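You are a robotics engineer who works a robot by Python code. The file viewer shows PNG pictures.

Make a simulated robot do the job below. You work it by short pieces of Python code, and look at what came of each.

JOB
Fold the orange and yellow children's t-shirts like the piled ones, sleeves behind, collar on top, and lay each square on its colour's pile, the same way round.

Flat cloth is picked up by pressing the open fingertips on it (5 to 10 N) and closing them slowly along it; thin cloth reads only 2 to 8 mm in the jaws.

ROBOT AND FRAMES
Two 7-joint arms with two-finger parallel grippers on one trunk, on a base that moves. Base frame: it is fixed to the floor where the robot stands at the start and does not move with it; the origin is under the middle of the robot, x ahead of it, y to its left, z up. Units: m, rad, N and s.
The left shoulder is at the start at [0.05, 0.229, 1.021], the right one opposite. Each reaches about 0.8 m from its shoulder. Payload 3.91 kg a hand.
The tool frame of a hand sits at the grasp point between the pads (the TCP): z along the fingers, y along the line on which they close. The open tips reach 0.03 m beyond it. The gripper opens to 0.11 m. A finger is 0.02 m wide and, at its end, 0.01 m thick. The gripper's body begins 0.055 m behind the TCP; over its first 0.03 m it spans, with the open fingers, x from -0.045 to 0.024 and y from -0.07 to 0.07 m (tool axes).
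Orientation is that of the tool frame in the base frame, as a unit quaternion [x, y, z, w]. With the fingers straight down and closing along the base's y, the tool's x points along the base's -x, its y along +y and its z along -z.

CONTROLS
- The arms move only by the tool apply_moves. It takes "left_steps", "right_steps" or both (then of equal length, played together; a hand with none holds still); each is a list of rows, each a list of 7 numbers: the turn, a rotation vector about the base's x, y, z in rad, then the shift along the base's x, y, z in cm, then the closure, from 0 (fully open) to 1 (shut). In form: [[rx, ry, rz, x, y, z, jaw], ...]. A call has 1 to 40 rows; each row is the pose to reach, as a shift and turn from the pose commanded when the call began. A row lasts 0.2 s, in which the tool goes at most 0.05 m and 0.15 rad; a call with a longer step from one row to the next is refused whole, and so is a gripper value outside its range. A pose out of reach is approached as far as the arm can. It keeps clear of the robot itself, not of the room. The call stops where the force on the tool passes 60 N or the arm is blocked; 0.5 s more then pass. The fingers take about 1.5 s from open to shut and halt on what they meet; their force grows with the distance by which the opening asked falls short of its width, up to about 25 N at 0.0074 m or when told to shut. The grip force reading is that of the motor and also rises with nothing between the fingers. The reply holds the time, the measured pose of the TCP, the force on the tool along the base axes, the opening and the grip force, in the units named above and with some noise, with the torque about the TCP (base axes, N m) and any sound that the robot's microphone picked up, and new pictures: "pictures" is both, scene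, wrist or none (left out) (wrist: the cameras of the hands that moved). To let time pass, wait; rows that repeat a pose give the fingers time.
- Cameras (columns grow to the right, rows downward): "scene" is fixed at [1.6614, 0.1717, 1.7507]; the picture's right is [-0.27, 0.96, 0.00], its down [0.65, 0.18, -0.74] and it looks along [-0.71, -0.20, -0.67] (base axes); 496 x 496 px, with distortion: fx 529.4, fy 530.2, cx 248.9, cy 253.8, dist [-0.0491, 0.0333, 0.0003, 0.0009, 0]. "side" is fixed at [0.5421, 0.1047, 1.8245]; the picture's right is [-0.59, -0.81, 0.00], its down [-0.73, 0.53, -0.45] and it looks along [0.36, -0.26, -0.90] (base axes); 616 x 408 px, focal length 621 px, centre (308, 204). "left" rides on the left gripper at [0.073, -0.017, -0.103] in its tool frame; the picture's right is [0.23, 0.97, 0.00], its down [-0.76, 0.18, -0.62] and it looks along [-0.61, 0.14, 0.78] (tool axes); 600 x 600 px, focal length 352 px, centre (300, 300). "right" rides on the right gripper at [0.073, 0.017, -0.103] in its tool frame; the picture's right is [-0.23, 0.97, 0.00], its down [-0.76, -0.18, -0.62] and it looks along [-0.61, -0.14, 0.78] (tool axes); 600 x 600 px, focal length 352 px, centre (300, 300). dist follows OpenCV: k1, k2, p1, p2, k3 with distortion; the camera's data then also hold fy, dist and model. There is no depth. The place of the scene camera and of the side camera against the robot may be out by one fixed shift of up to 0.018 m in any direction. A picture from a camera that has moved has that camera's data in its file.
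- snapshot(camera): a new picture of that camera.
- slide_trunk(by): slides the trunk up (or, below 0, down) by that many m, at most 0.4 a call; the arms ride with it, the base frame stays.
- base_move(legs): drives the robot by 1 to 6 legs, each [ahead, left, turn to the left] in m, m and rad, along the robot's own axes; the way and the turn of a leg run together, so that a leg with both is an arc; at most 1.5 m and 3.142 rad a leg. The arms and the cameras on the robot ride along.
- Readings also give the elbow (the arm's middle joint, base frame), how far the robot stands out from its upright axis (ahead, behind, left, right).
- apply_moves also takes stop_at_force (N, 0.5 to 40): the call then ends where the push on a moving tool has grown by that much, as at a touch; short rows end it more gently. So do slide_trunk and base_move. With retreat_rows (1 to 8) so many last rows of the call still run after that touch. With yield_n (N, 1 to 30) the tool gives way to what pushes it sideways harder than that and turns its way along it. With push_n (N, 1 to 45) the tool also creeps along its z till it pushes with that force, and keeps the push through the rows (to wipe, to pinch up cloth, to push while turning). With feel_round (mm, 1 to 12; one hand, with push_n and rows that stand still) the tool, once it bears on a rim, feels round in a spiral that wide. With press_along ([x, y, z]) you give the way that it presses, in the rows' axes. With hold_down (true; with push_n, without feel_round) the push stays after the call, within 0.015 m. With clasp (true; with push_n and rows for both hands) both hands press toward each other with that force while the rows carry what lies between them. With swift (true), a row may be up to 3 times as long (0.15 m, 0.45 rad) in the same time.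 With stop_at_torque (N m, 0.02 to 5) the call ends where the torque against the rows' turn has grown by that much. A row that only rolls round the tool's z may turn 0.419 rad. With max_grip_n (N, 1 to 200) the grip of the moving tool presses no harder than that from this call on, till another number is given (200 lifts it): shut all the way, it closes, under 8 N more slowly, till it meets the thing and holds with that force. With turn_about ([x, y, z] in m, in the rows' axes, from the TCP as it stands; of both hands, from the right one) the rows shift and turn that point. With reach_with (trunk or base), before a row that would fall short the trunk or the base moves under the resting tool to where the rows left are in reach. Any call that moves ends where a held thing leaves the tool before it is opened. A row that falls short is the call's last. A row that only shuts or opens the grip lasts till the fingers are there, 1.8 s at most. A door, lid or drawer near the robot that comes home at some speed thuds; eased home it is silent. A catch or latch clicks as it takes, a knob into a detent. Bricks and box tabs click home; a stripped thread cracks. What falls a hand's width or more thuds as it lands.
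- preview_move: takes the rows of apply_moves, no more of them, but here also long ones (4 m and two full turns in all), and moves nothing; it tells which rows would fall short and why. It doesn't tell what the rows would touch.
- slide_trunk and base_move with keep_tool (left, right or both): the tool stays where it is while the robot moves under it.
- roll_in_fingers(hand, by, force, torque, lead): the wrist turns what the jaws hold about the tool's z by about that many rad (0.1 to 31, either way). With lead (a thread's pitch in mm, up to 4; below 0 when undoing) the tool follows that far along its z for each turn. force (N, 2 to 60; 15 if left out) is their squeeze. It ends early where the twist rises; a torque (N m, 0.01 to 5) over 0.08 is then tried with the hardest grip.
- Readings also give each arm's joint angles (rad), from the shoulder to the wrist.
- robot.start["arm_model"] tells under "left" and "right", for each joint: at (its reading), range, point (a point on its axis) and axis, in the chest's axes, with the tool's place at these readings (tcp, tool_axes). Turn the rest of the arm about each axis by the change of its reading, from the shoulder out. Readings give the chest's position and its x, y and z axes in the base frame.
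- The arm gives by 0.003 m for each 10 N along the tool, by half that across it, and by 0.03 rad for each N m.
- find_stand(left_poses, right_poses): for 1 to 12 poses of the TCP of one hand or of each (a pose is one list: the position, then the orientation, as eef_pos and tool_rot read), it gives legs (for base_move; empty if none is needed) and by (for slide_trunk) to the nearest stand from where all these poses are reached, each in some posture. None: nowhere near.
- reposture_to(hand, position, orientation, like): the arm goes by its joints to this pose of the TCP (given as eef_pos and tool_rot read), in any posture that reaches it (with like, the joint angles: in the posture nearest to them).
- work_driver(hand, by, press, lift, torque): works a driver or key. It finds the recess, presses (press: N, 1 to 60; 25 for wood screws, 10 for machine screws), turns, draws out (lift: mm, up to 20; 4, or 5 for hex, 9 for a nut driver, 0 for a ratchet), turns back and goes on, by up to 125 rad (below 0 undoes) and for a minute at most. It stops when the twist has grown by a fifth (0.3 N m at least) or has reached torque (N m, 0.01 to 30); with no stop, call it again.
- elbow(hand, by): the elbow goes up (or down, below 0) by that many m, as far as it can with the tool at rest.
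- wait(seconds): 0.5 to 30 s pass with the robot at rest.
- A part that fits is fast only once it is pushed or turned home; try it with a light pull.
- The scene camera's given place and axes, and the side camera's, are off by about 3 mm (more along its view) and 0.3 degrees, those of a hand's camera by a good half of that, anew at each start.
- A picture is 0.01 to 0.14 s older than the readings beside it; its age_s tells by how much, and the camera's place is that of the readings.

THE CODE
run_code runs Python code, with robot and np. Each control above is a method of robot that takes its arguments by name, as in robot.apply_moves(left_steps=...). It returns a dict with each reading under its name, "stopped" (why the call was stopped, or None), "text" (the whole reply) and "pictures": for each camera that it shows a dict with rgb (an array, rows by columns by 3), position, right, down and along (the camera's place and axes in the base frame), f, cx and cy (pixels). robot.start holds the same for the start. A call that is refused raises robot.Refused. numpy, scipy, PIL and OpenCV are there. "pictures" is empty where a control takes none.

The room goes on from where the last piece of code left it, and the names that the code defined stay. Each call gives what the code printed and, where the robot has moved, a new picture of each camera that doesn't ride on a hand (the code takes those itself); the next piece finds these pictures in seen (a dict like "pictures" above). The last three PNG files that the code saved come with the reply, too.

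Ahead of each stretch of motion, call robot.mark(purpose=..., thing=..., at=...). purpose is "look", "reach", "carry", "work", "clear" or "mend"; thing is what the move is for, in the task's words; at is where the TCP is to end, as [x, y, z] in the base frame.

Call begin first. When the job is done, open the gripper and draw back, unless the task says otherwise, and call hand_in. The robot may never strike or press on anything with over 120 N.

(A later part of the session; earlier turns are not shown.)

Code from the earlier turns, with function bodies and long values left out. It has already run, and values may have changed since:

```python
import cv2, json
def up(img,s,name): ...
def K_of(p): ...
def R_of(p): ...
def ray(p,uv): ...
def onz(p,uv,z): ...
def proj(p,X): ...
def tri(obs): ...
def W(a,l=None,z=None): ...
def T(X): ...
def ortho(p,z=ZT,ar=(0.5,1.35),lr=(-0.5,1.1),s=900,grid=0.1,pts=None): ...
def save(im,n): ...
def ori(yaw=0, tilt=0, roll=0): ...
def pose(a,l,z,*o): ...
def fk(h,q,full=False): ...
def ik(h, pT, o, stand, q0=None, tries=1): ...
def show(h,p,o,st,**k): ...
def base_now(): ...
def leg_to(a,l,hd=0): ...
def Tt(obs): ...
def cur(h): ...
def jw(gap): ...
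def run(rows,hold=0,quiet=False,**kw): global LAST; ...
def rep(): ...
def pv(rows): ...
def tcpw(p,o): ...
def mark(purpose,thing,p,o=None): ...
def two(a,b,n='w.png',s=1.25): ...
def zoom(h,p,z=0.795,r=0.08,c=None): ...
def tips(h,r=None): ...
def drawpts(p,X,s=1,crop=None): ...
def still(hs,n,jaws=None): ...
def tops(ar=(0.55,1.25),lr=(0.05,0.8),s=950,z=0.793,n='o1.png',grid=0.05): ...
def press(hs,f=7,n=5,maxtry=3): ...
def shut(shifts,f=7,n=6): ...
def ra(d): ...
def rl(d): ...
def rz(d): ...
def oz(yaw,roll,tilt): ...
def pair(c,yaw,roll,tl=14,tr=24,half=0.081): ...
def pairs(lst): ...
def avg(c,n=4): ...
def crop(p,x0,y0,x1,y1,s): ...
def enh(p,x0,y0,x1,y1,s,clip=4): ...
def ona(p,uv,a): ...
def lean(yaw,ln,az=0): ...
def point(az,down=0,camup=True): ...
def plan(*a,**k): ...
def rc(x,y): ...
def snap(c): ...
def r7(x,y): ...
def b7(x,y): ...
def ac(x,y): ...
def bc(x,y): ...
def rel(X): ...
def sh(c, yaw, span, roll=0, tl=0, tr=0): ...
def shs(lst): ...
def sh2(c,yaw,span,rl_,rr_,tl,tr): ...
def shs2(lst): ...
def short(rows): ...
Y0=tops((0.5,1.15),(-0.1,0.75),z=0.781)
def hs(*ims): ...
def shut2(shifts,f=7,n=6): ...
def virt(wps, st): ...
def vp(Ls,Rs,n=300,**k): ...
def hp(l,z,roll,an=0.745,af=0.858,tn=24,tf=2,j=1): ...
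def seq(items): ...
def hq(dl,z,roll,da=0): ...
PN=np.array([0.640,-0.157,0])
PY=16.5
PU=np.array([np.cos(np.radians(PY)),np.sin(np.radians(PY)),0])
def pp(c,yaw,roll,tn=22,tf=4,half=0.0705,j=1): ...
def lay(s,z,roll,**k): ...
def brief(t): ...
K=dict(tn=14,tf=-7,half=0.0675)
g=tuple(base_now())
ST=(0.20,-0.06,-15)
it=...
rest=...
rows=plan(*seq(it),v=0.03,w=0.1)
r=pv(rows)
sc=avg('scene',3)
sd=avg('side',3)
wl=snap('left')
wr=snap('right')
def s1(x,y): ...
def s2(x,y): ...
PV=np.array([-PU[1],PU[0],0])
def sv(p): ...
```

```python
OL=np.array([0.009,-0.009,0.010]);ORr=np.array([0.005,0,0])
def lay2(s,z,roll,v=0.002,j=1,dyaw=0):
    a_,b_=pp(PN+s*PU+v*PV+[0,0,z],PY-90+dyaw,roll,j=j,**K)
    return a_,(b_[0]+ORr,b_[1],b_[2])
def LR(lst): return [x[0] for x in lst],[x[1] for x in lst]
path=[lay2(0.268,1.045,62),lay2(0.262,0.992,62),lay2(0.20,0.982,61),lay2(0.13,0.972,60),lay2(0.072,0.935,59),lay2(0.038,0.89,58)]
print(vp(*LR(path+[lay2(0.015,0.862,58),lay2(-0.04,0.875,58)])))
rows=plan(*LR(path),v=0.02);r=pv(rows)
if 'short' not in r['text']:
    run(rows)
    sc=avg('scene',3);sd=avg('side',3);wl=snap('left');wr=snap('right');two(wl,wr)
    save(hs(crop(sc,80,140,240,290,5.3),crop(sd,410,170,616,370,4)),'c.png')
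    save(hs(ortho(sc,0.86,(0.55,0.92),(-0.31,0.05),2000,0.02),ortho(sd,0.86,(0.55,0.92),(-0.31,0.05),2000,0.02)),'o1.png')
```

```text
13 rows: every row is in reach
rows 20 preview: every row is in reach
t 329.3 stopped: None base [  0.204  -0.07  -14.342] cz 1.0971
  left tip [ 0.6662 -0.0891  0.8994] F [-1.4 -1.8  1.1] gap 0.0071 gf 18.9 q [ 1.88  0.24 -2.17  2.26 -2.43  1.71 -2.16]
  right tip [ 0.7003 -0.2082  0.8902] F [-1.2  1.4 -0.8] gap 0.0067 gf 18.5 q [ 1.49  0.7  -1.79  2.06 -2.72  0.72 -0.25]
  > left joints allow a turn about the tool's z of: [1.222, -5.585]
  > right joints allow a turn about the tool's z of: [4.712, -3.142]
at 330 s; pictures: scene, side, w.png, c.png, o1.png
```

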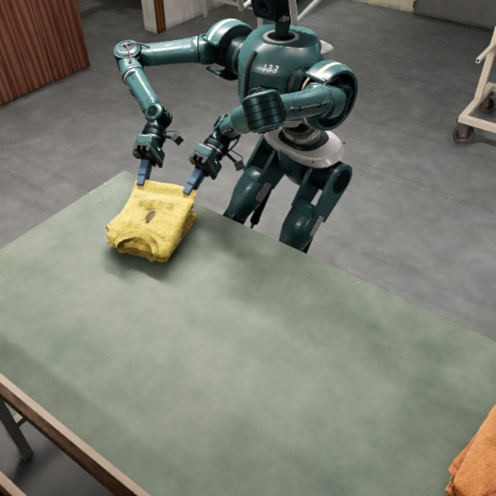

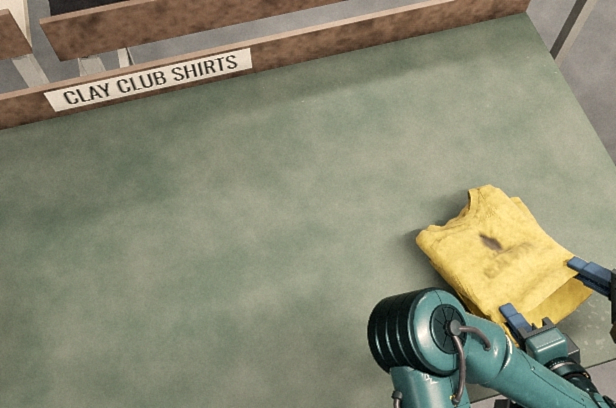

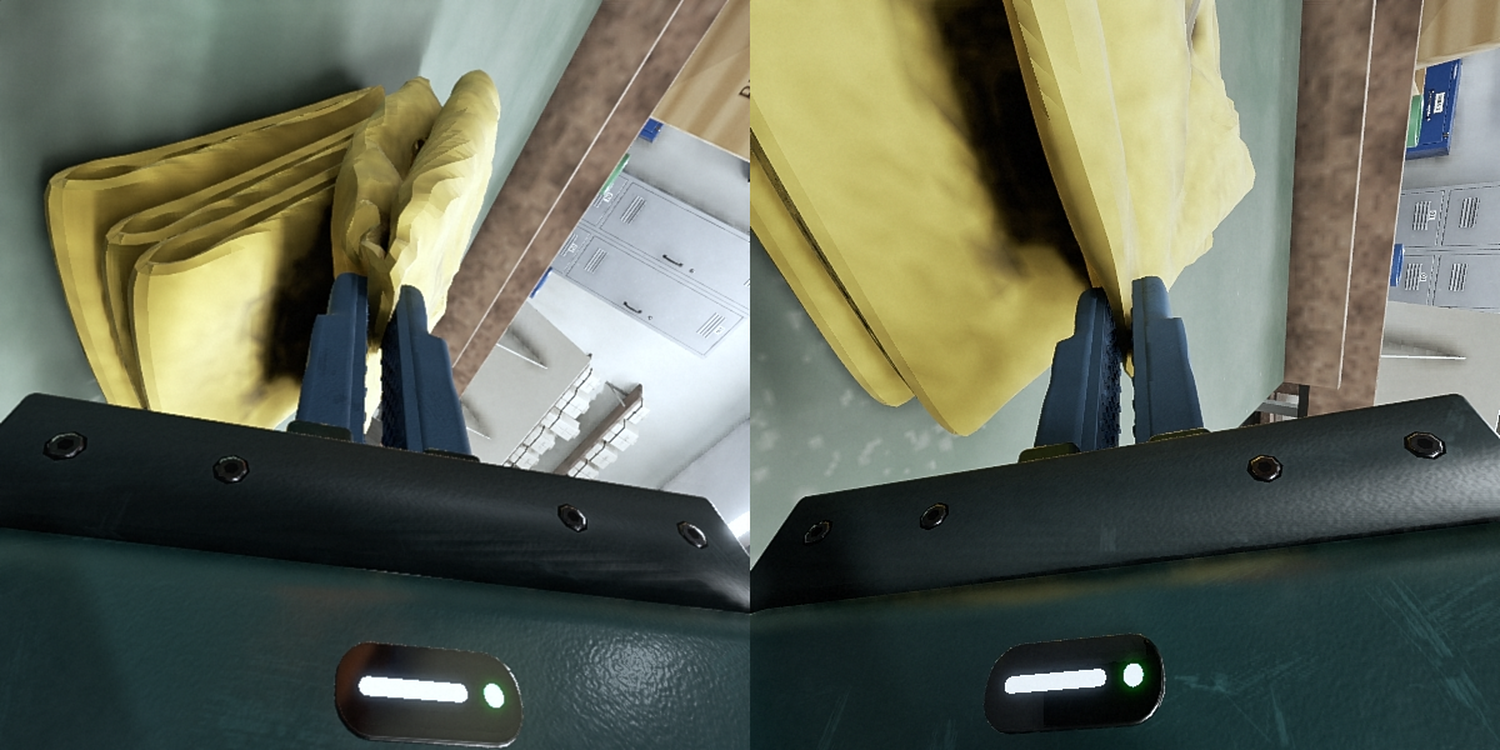

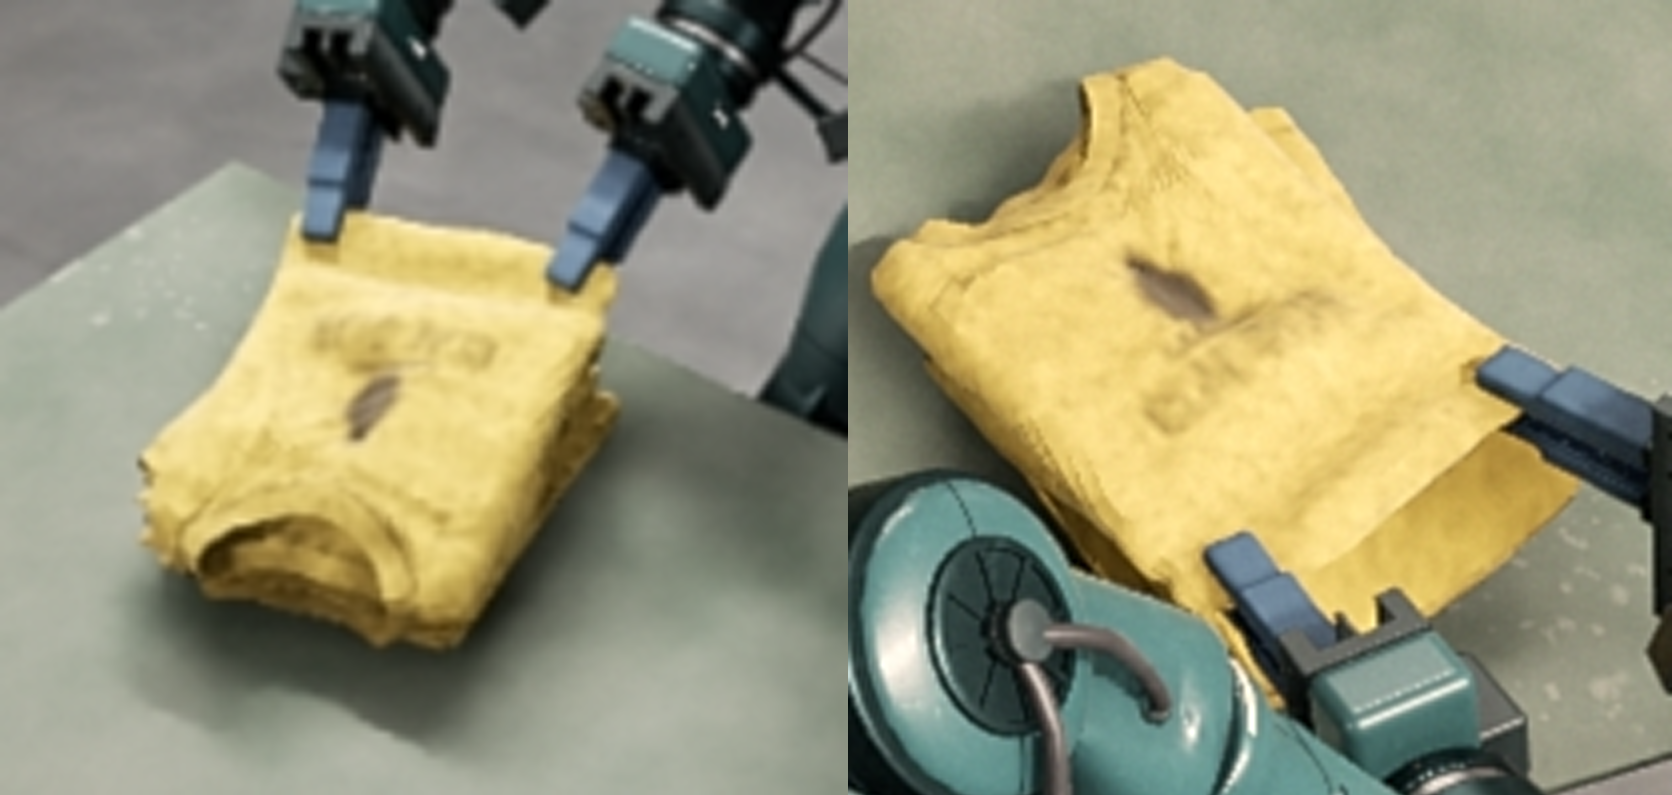

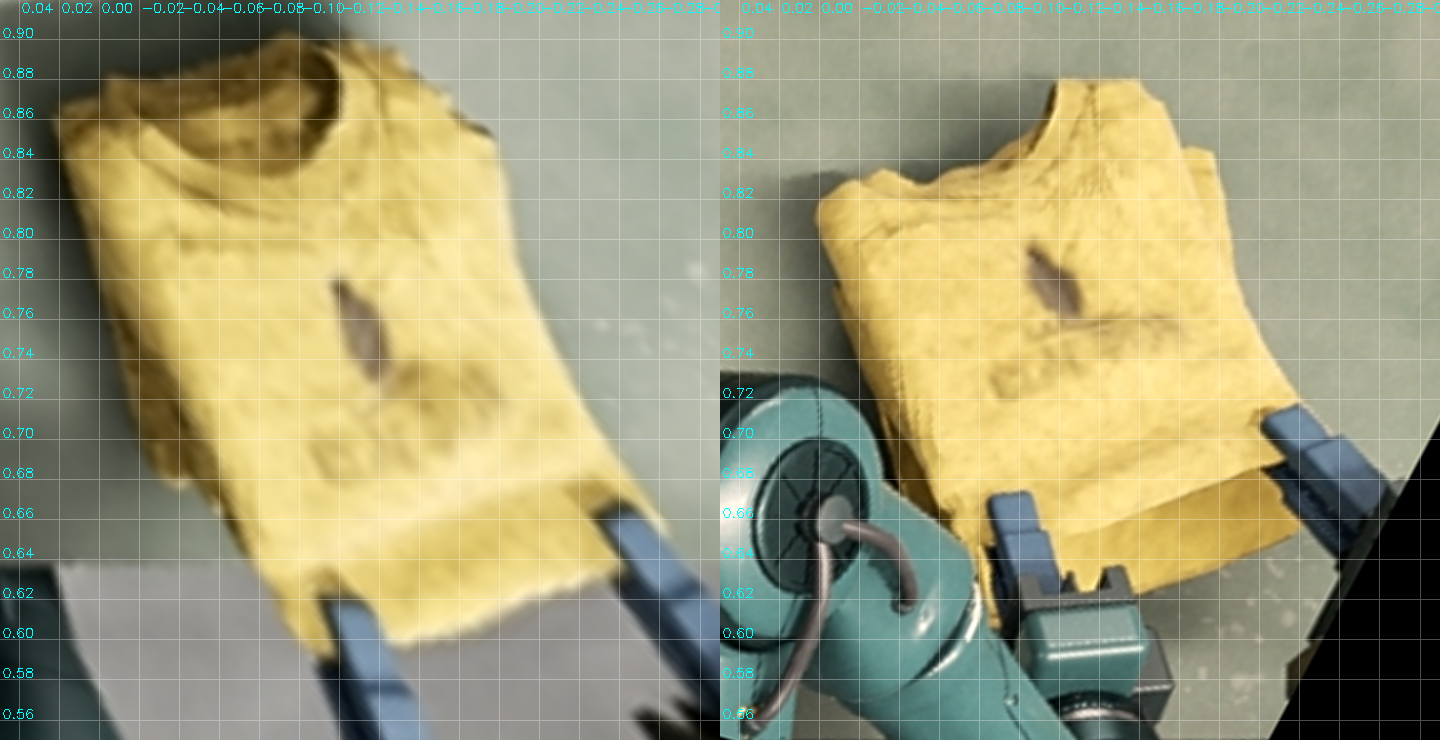

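```python
PN=np.array([0.6405,-0.174,0])
path=[lay2(0.030,0.888,58,v=0.006,dyaw=-1.5),lay2(0.016,0.876,58,v=-0.002,dyaw=-2.5)]
print(vp(*LR(path+[lay2(0.014,0.860,58,v=0),lay2(-0.04,0.875,58,v=0)])))
rows=plan(*LR(path),v=0.01);r=pv(rows)
def pile_view(z=0.86):
    global sc,sd
    sc=avg('scene',3);sd=avg('side',3)
    C=[(0.617,-0.092),(0.664,-0.256),(0.843,-0.2055),(0.793,-0.0355)]
    ims=[]
    for p in (sc,sd):
        im=ortho(p,z,(0.55,0.92),(-0.32,0.04),2000,None).copy()
        q=np.array([[(0.04-l)*2000,(0.92-a)*2000] for a,l in C],np.int32)
        cv2.polylines(im,[q],True,(255,0,0),1);ims.append(im)
    save(hs(*ims),'o1.png')
    save(hs(crop(sc,80,140,240,290,5.3),crop(sd,410,170,616,370,4)),'c.png')
if 'short' not in r['text']:
    run(rows)
    pile_view();two(snap('left'),snap('right'))
```

```text
5 rows: every row is in reach
rows 6 preview: every row is in reach
t 331.4 stopped: None base [  0.204  -0.07  -14.342] cz 1.0962
  left tip [ 0.6494 -0.1148  0.8867] F [-1.5 -2.6  1.1] gap 0.0071 gf 19.0 q [ 1.84  0.15 -2.15  2.23 -2.43  1.73 -2.14]
  right tip [ 0.6777 -0.2368  0.876 ] F [-1.4  2.4 -0.7] gap 0.0067 gf 18.3 q [ 1.44  0.8  -1.81  2.15 -2.83  0.76 -0.2 ]
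  > left joints allow a turn about the tool's z of: [1.222, -5.585]
  > right joints allow a turn about the tool's z of: [4.712, -2.793]
at 331 s; pictures: scene, side, o1.png, c.png, w.png
```

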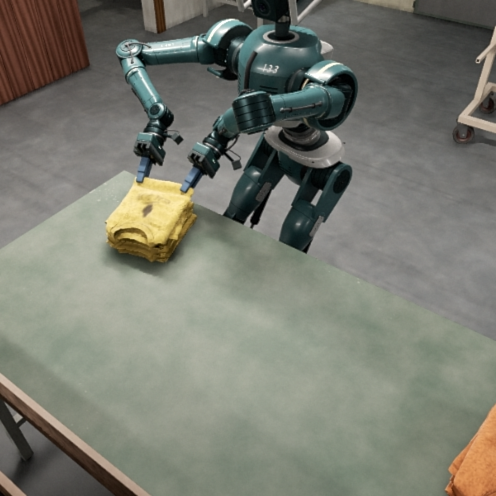

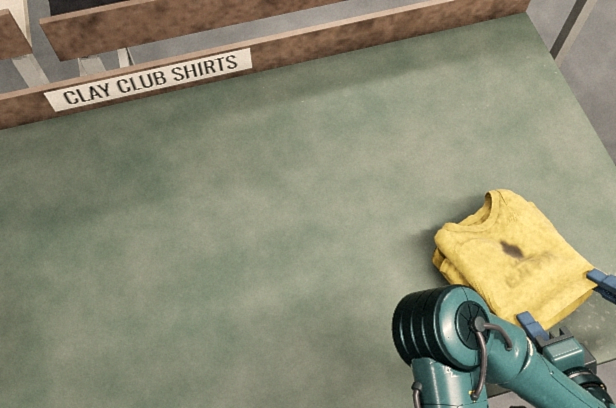

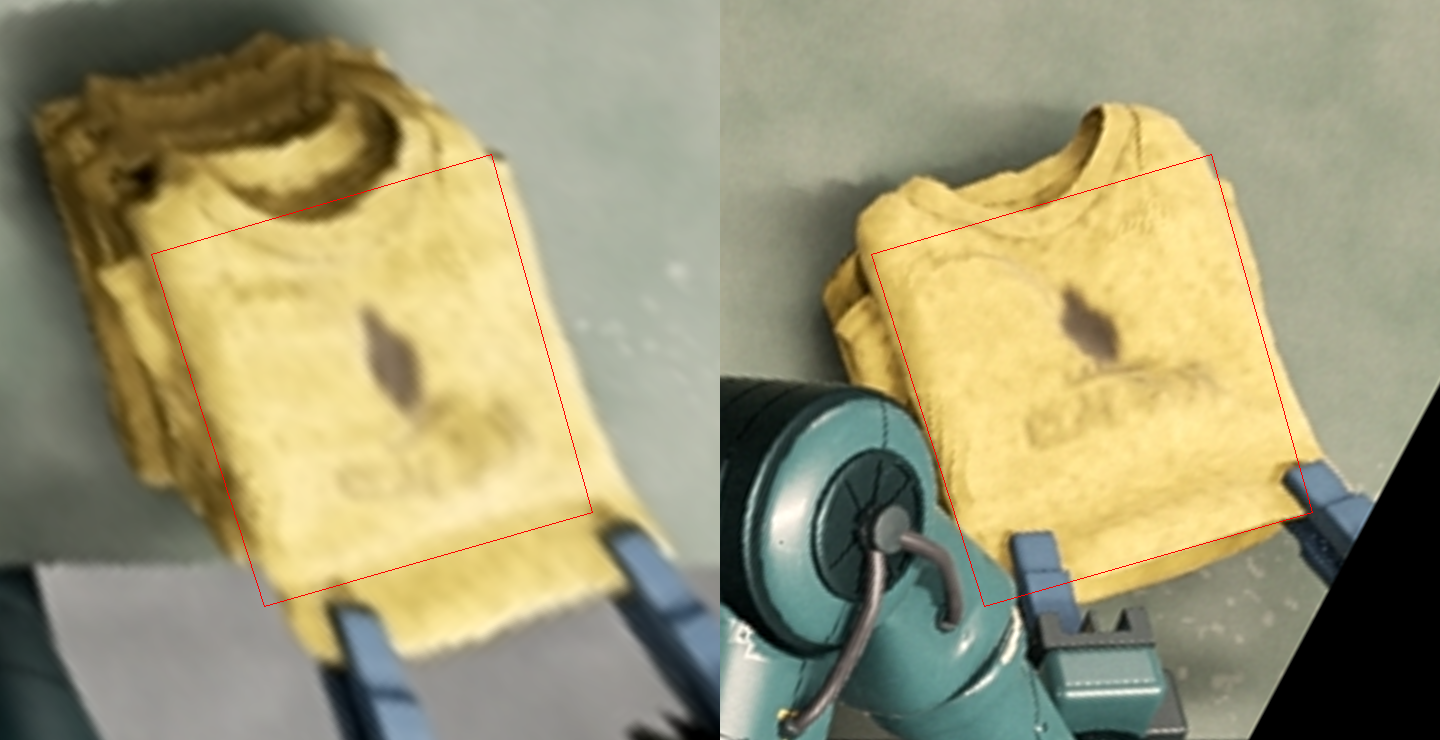

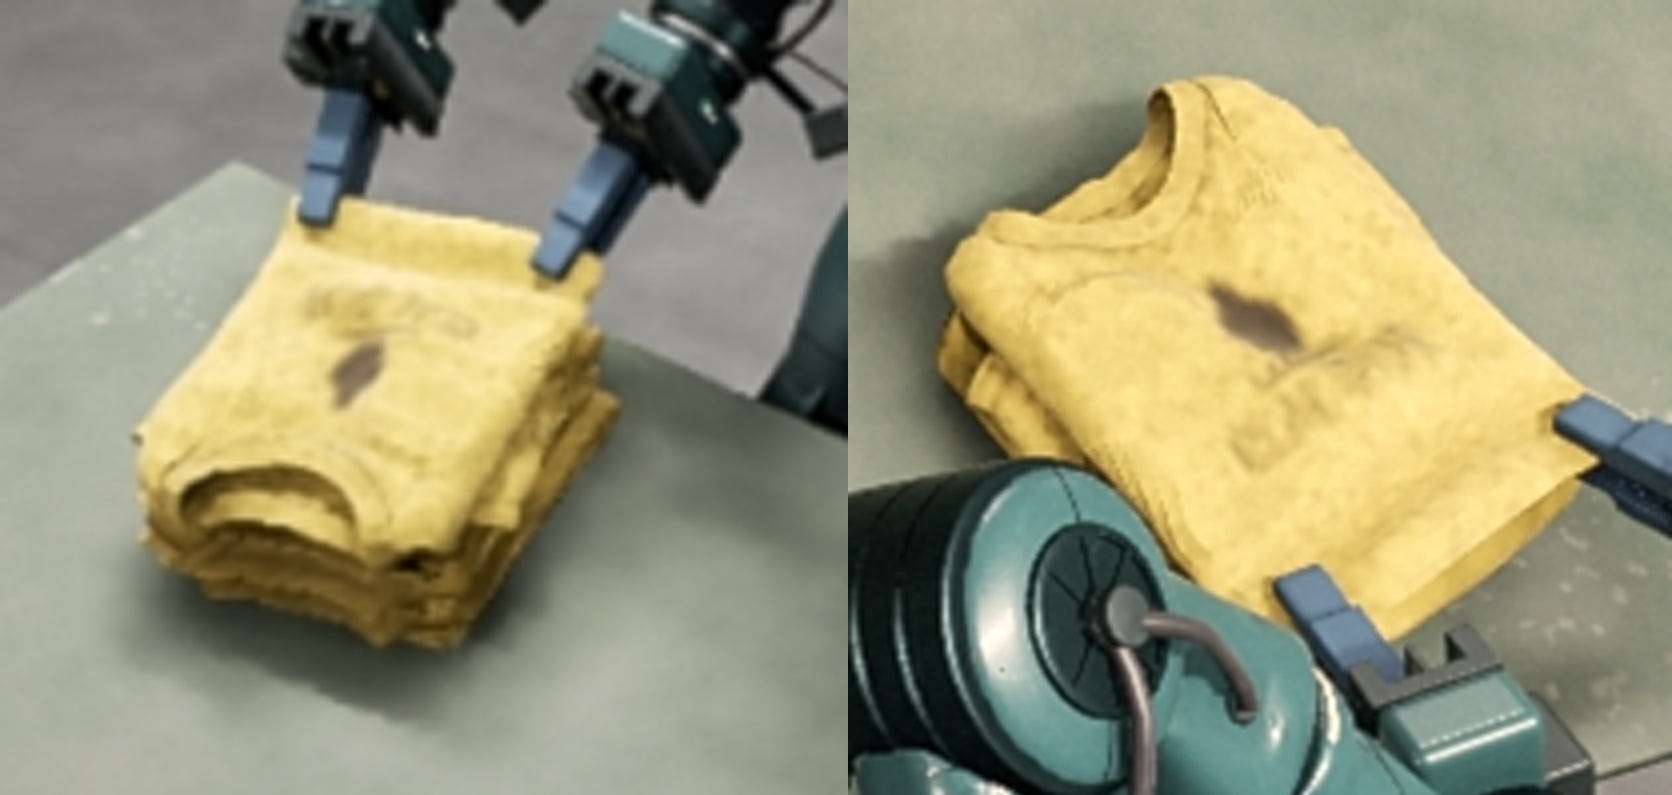

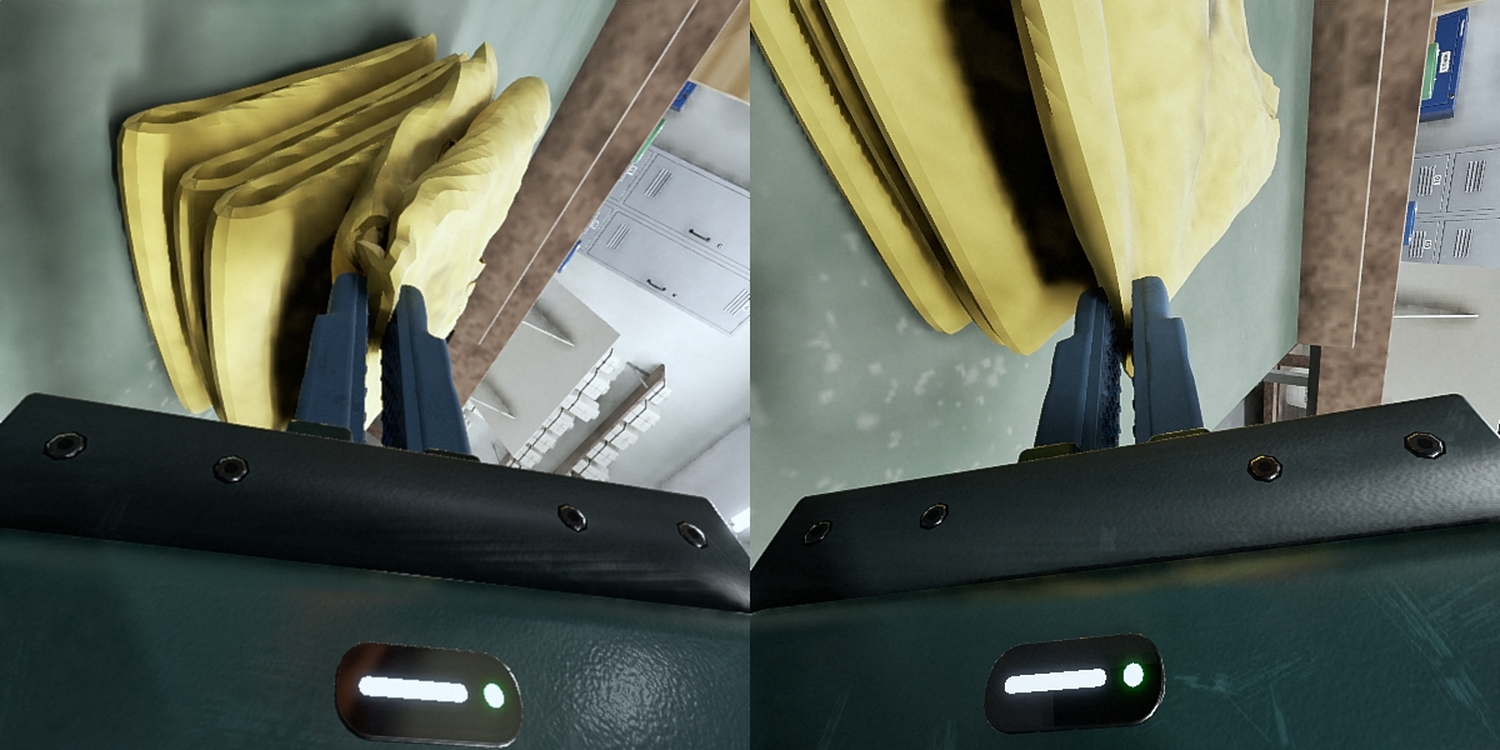

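```python
j=jw(0.022)
kk=dict(v=-0.003,dyaw=-2)
out=[lay2(-0.012,0.866,58,j=j,**kk),lay2(-0.04,0.88,58,j=j,**kk),lay2(-0.05,0.93,56,j=j,**kk)]
print(vp(*LR([lay2(0.010,0.861,58,**kk)]+out)))
rows=plan(*LR([lay2(0.010,0.861,58,**kk)]),v=0.008);r=pv(rows)
if 'short' not in r['text']:
    run(rows,stop_at_force=4)
    pile_view();two(snap('left'),snap('right'))
```

```text
6 rows: every row is in reach
rows 4 preview: every row is in reach
t 332.8 stopped: None base [  0.204  -0.07  -14.342] cz 1.0968
  left tip [ 0.6427 -0.1175  0.8704] F [-1.5 -2.7  1.5] gap 0.0071 gf 19.6 q [ 1.8   0.11 -2.18  2.21 -2.45  1.75 -2.11]
  right tip [ 0.6729 -0.239   0.8609] F [-1.6  2.4 -0.6] gap 0.0067 gf 18.5 q [ 1.36  0.82 -1.77  2.14 -2.86  0.74 -0.23]
  > left joints allow a turn about the tool's z of: [1.222, -5.585]
  > right joints allow a turn about the tool's z of: [4.712, -2.793]
at 333 s; pictures: scene, side, o1.png, c.png, w.png
```

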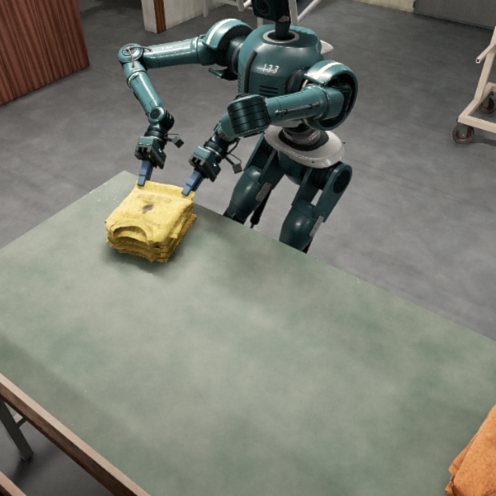

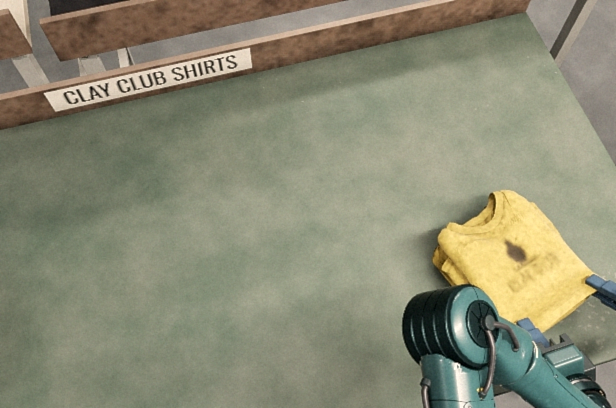

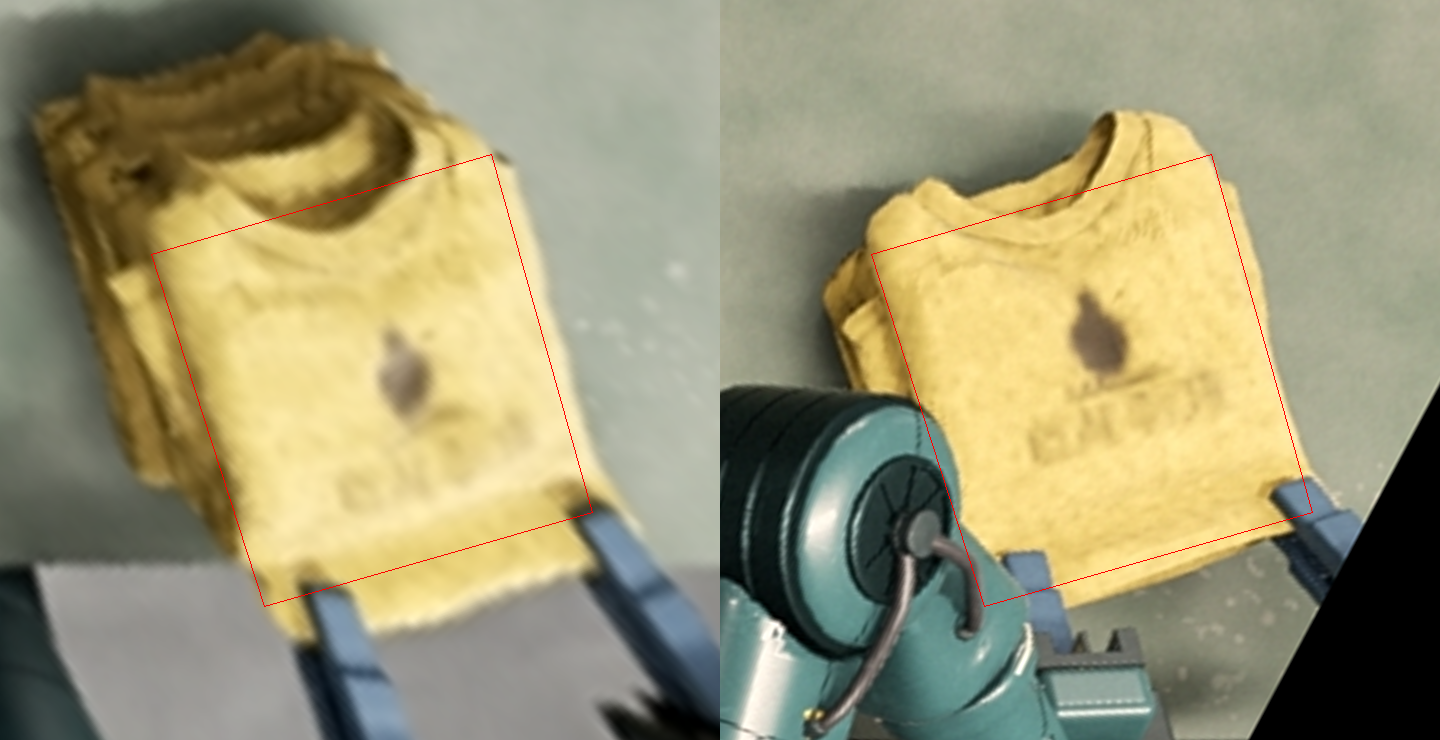

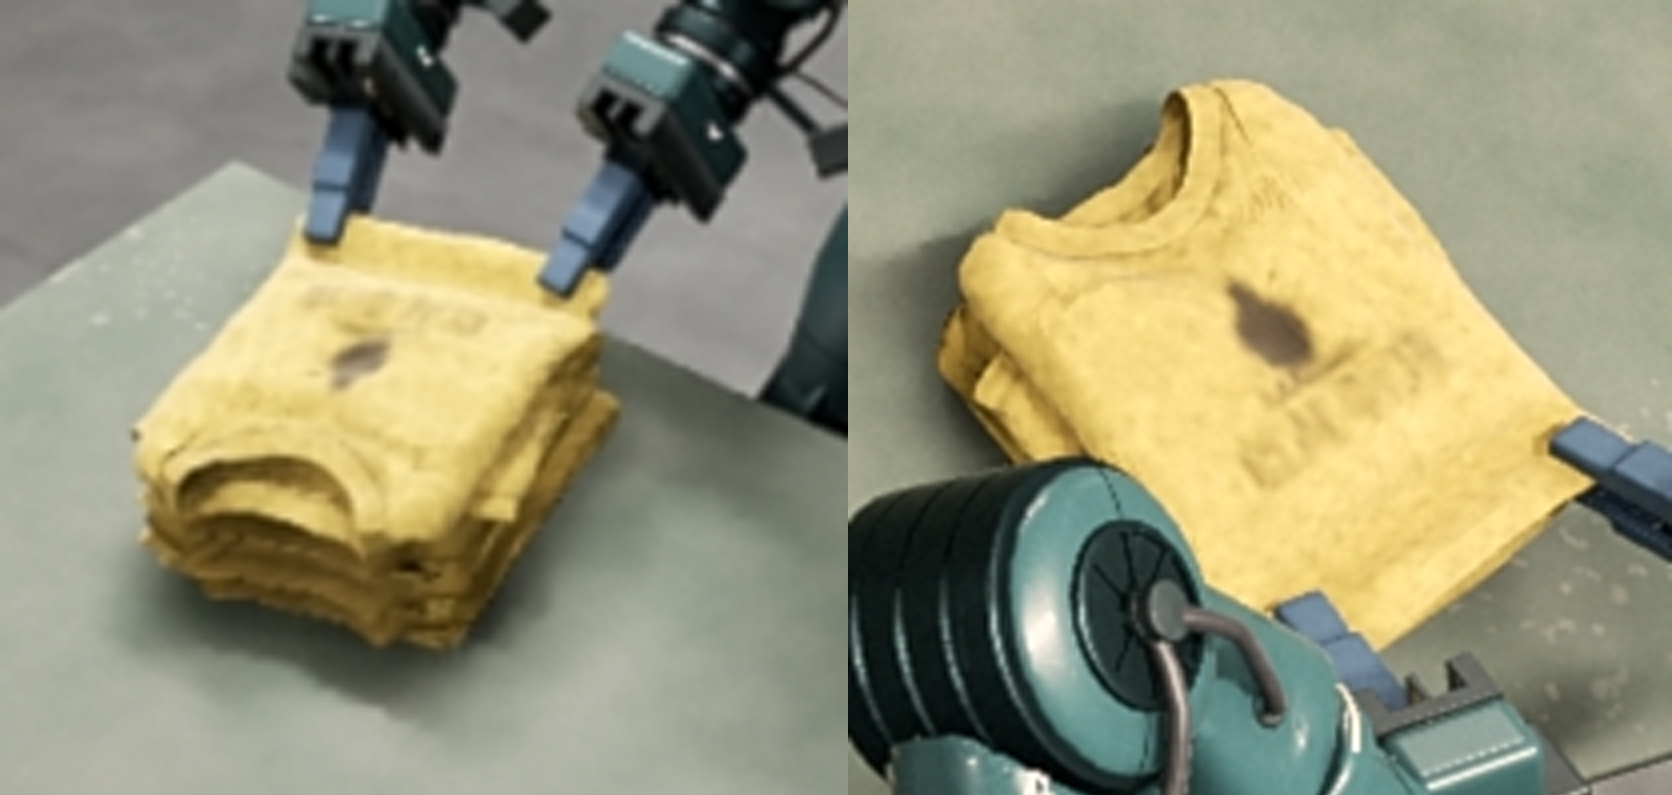

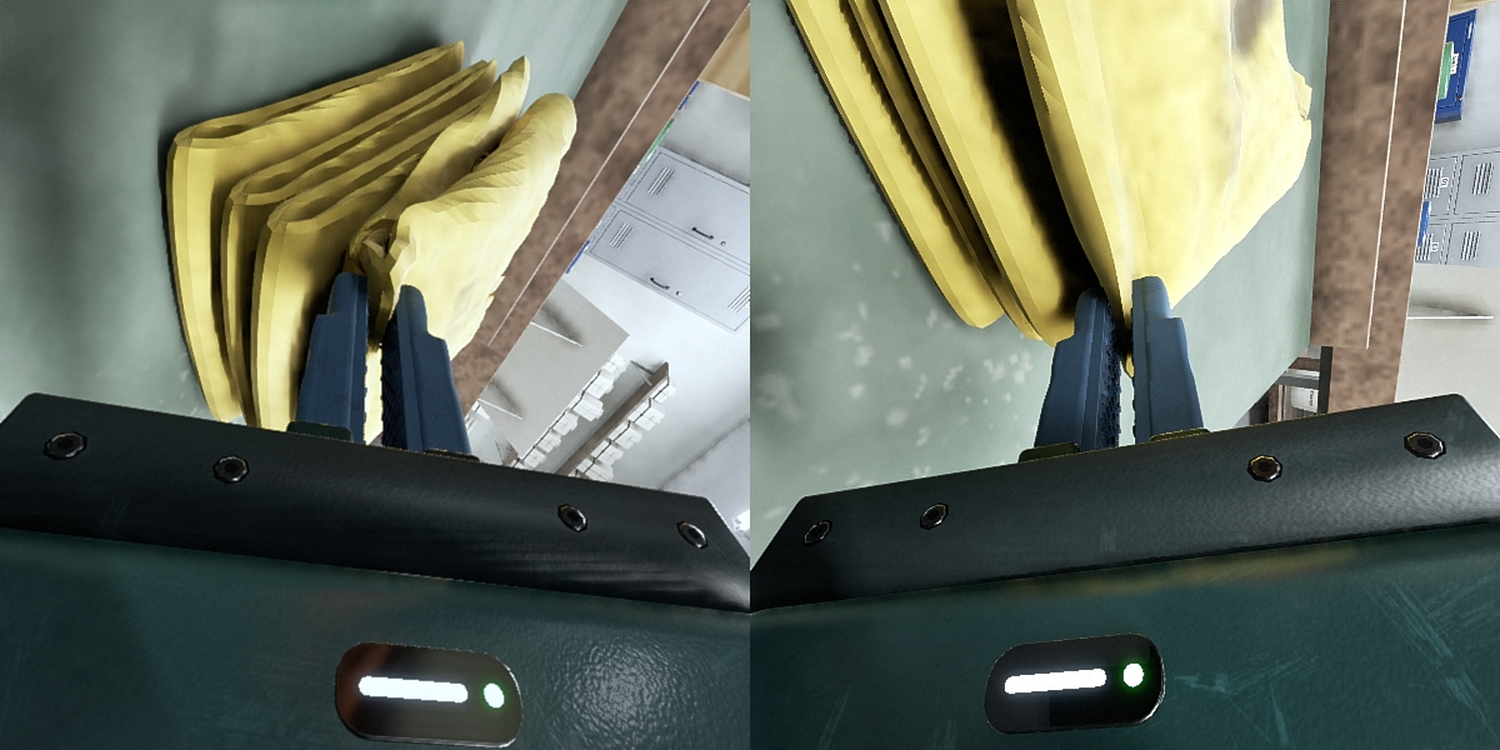

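```python
mark('clear','yellow t-shirt',lay2(-0.06,0.96,50)[1][0],lay2(-0.06,0.96,50)[1][1])
run(still(['left','right'],3,[1-(1-j)*k for k in (0.6,1,1)]))
out=[lay2(-0.010,0.864,58,j=j,**kk),lay2(-0.04,0.878,58,j=j,**kk)]
Lw,Rw=LR(out)
eL,eR=lay2(-0.05,0.95,54,j=jw(0.05),**kk)
Lw.append((eL[0]+0.07*PV,eL[1],eL[2]));Rw.append((eR[0]-0.03*PV,eR[1],eR[2]))
rows=plan(Lw,Rw,v=0.02);r=pv(rows)
if 'short' not in r['text']:
    run(rows)
    pile_view();two(snap('left'),snap('right'))
```

```text
t 333.8 stopped: None base [  0.204  -0.07  -14.342] cz 1.0968
  left tip [ 0.6426 -0.1175  0.8702] F [-2.1 -0.1  1.7] gap 0.0223 gf 0.0 q [ 1.8   0.11 -2.18  2.21 -2.45  1.75 -2.11]
  right tip [ 0.6729 -0.2395  0.8605] F [-0.8 -0.4 -0.8] gap 0.0218 gf 0.0 q [ 1.36  0.82 -1.77  2.14 -2.86  0.74 -0.23]
  > left_mean force: [-2.14, -0.14, 1.72]
  > right_mean force: [-0.89, 0.78, -0.78]
  > left joints allow a turn about the tool's z of: [1.222, -5.585]
  > right joints allow a turn about the tool's z of: [4.712, -2.793]
rows 10 preview: left hand would fall short: row 9, 10 (row 9: joint 4 at its end (1 is at the shoulder); short by 0.011 m and 0.0 rad; the last pose is in reach with the trunk moved by -0.1 m; with reach_with the robot looks for a place from which the rows are in reach)
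at 334 s; pictures: scene, side
```

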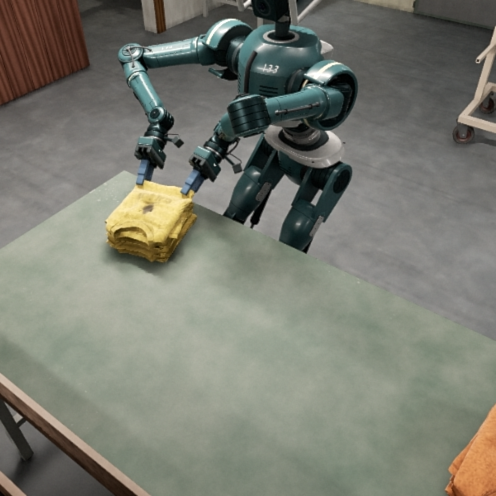

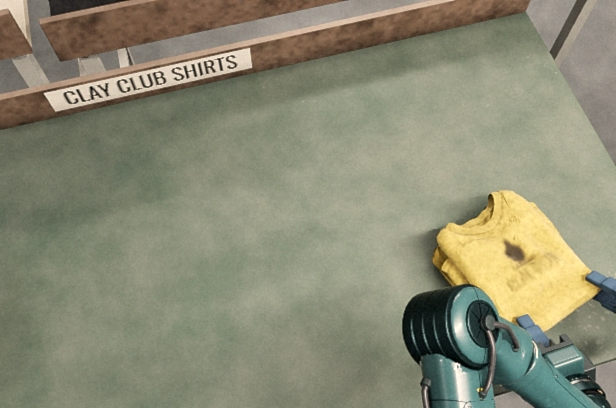

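```python
Lw,Rw=LR(out+[lay2(-0.048,0.92,56,j=jw(0.04),**kk)])
rows=plan(Lw,Rw,v=0.018);r=pv(rows)
if 'short' not in r['text']:
    run(rows)
    pile_view();two(snap('left'),snap('right'))
```

```text
rows 7 preview: every row is in reach
t 335.8 stopped: None base [  0.204  -0.07  -14.342] cz 1.0969
  left tip [ 0.5872 -0.1339  0.9308] F [-2.5 -0.2  1.7] gap 0.0386 gf 0.0 q [ 2.02 -0.02 -2.02  2.3  -2.1   1.76 -1.99]
  right tip [ 0.6171 -0.2566  0.9206] F [-0.8 -0.4 -0.8] gap 0.0412 gf 0.1 q [ 1.46  1.   -1.68  2.4  -2.62  0.86 -0.36]
  > left joints allow a turn about the tool's z of: [1.222, -5.061]
  > right joints allow a turn about the tool's z of: [4.712, -3.142]
at 336 s; pictures: scene, side, o1.png, c.png, w.png
```

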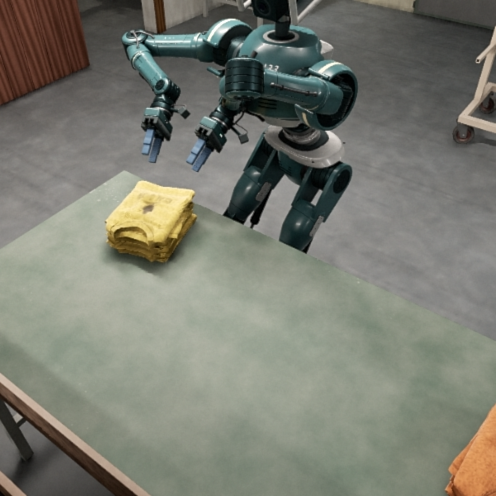

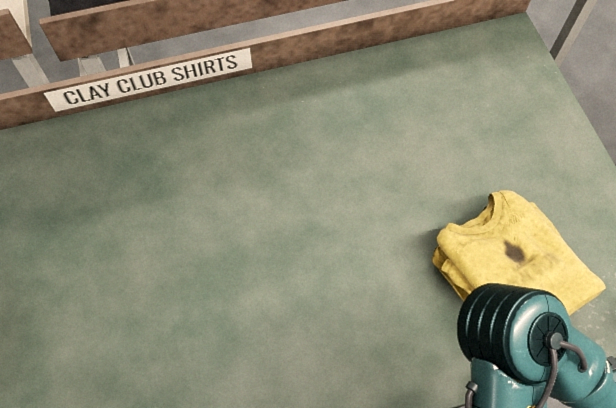

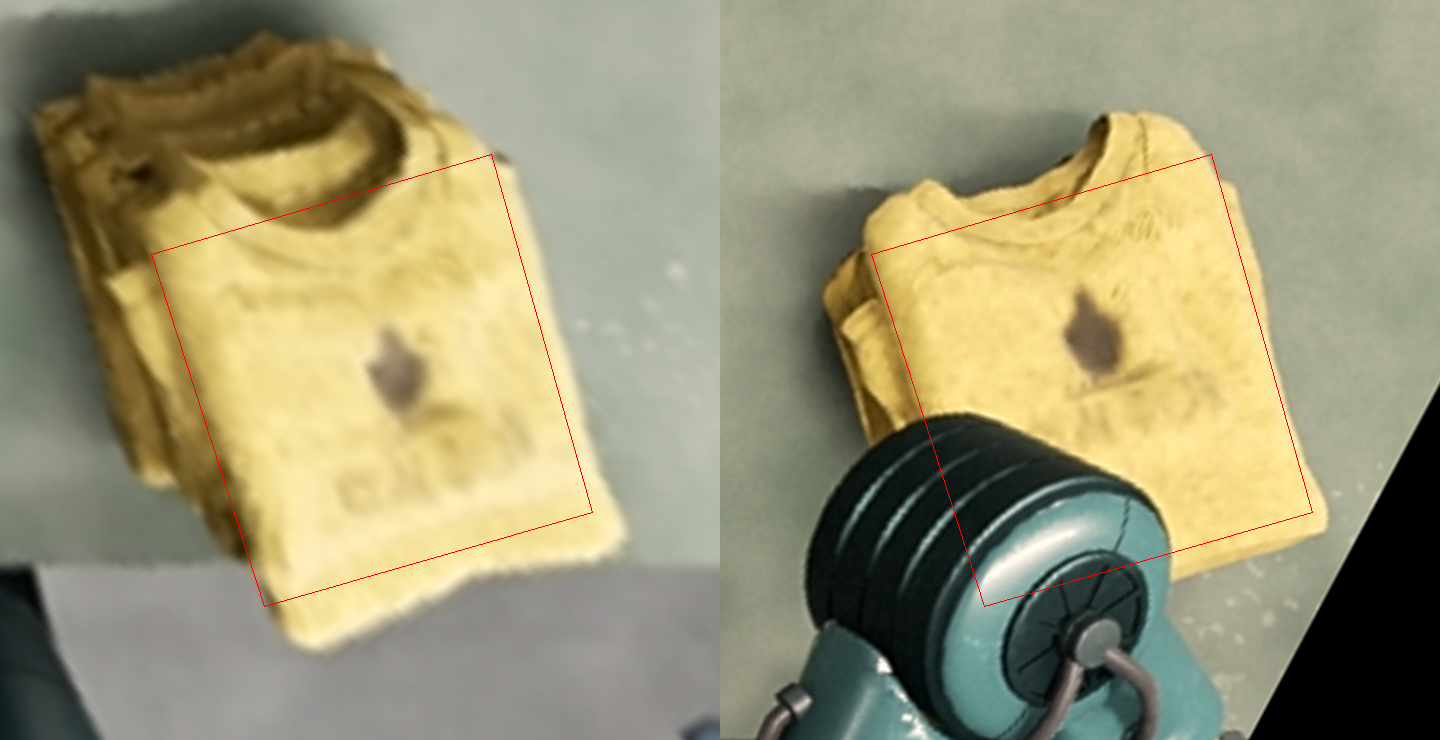

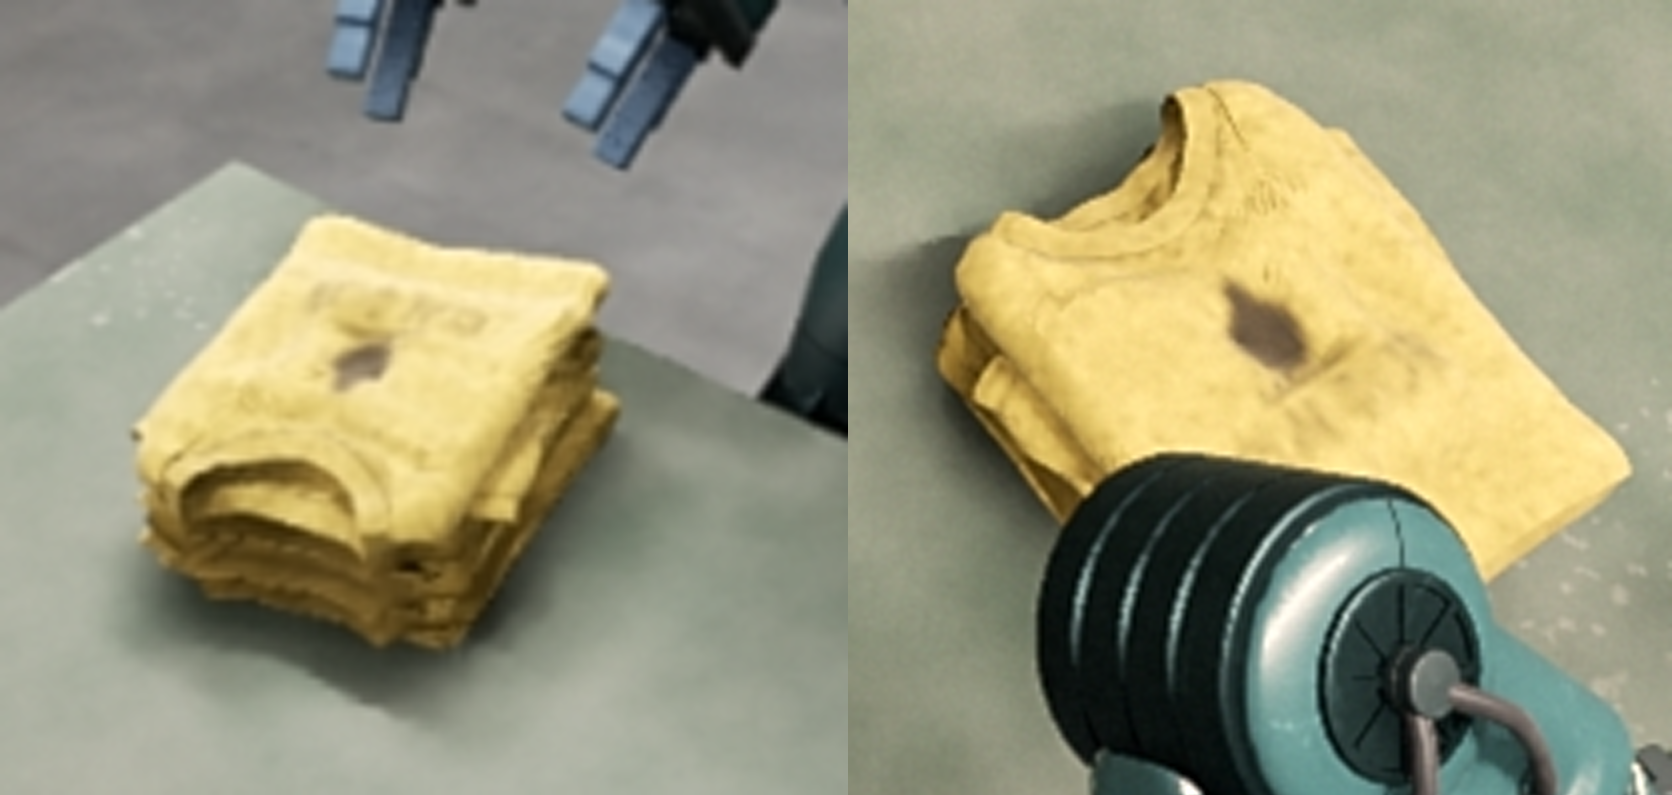

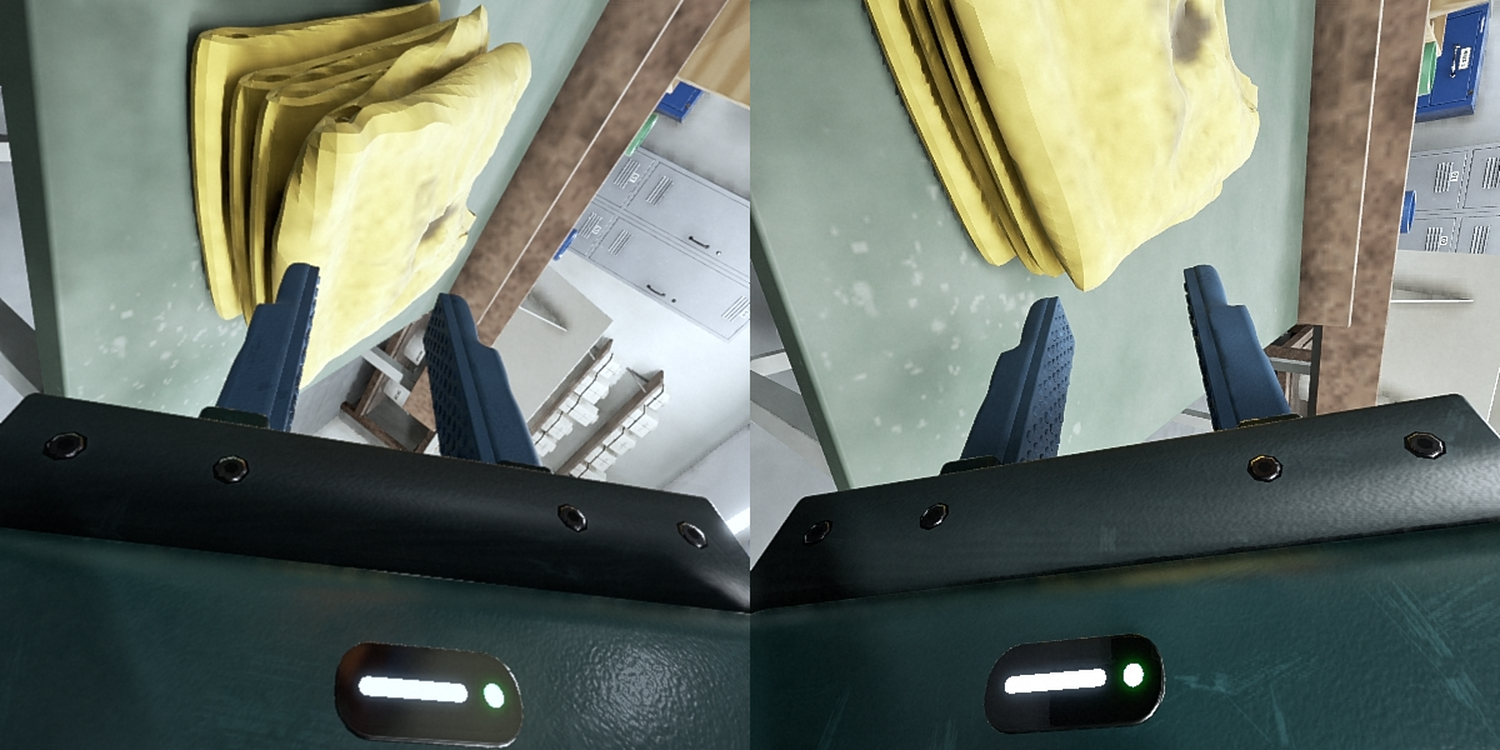

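```python
p,o=cur('right');h=np.radians(base_now()[2])
mark('clear','yellow t-shirt',p-0.15*np.array([np.cos(h),np.sin(h),0]),o)
LAST=robot.base_move(legs=[[-0.15,0,0]]);rep()
pile_view()
save(hs(crop(Y0[0],416,380,496,496,6),crop(sc,416,380,496,496,6)),'w.png')
```

```text
t 337.4 stopped: None base [  0.063  -0.03  -14.514] cz 1.097
  left tip [ 0.4431 -0.0966  0.9304] F [-2.3 -0.4  1.5] gap 0.0386 gf 0.0 q [ 2.02 -0.02 -2.02  2.3  -2.1   1.76 -1.99]
  right tip [ 0.473  -0.2191  0.92  ] F [-1.  -0.3 -0.8] gap 0.0412 gf 0.1 q [ 1.46  1.   -1.68  2.4  -2.62  0.86 -0.36]
at 337 s; pictures: scene, side, o1.png, c.png, w.png
```

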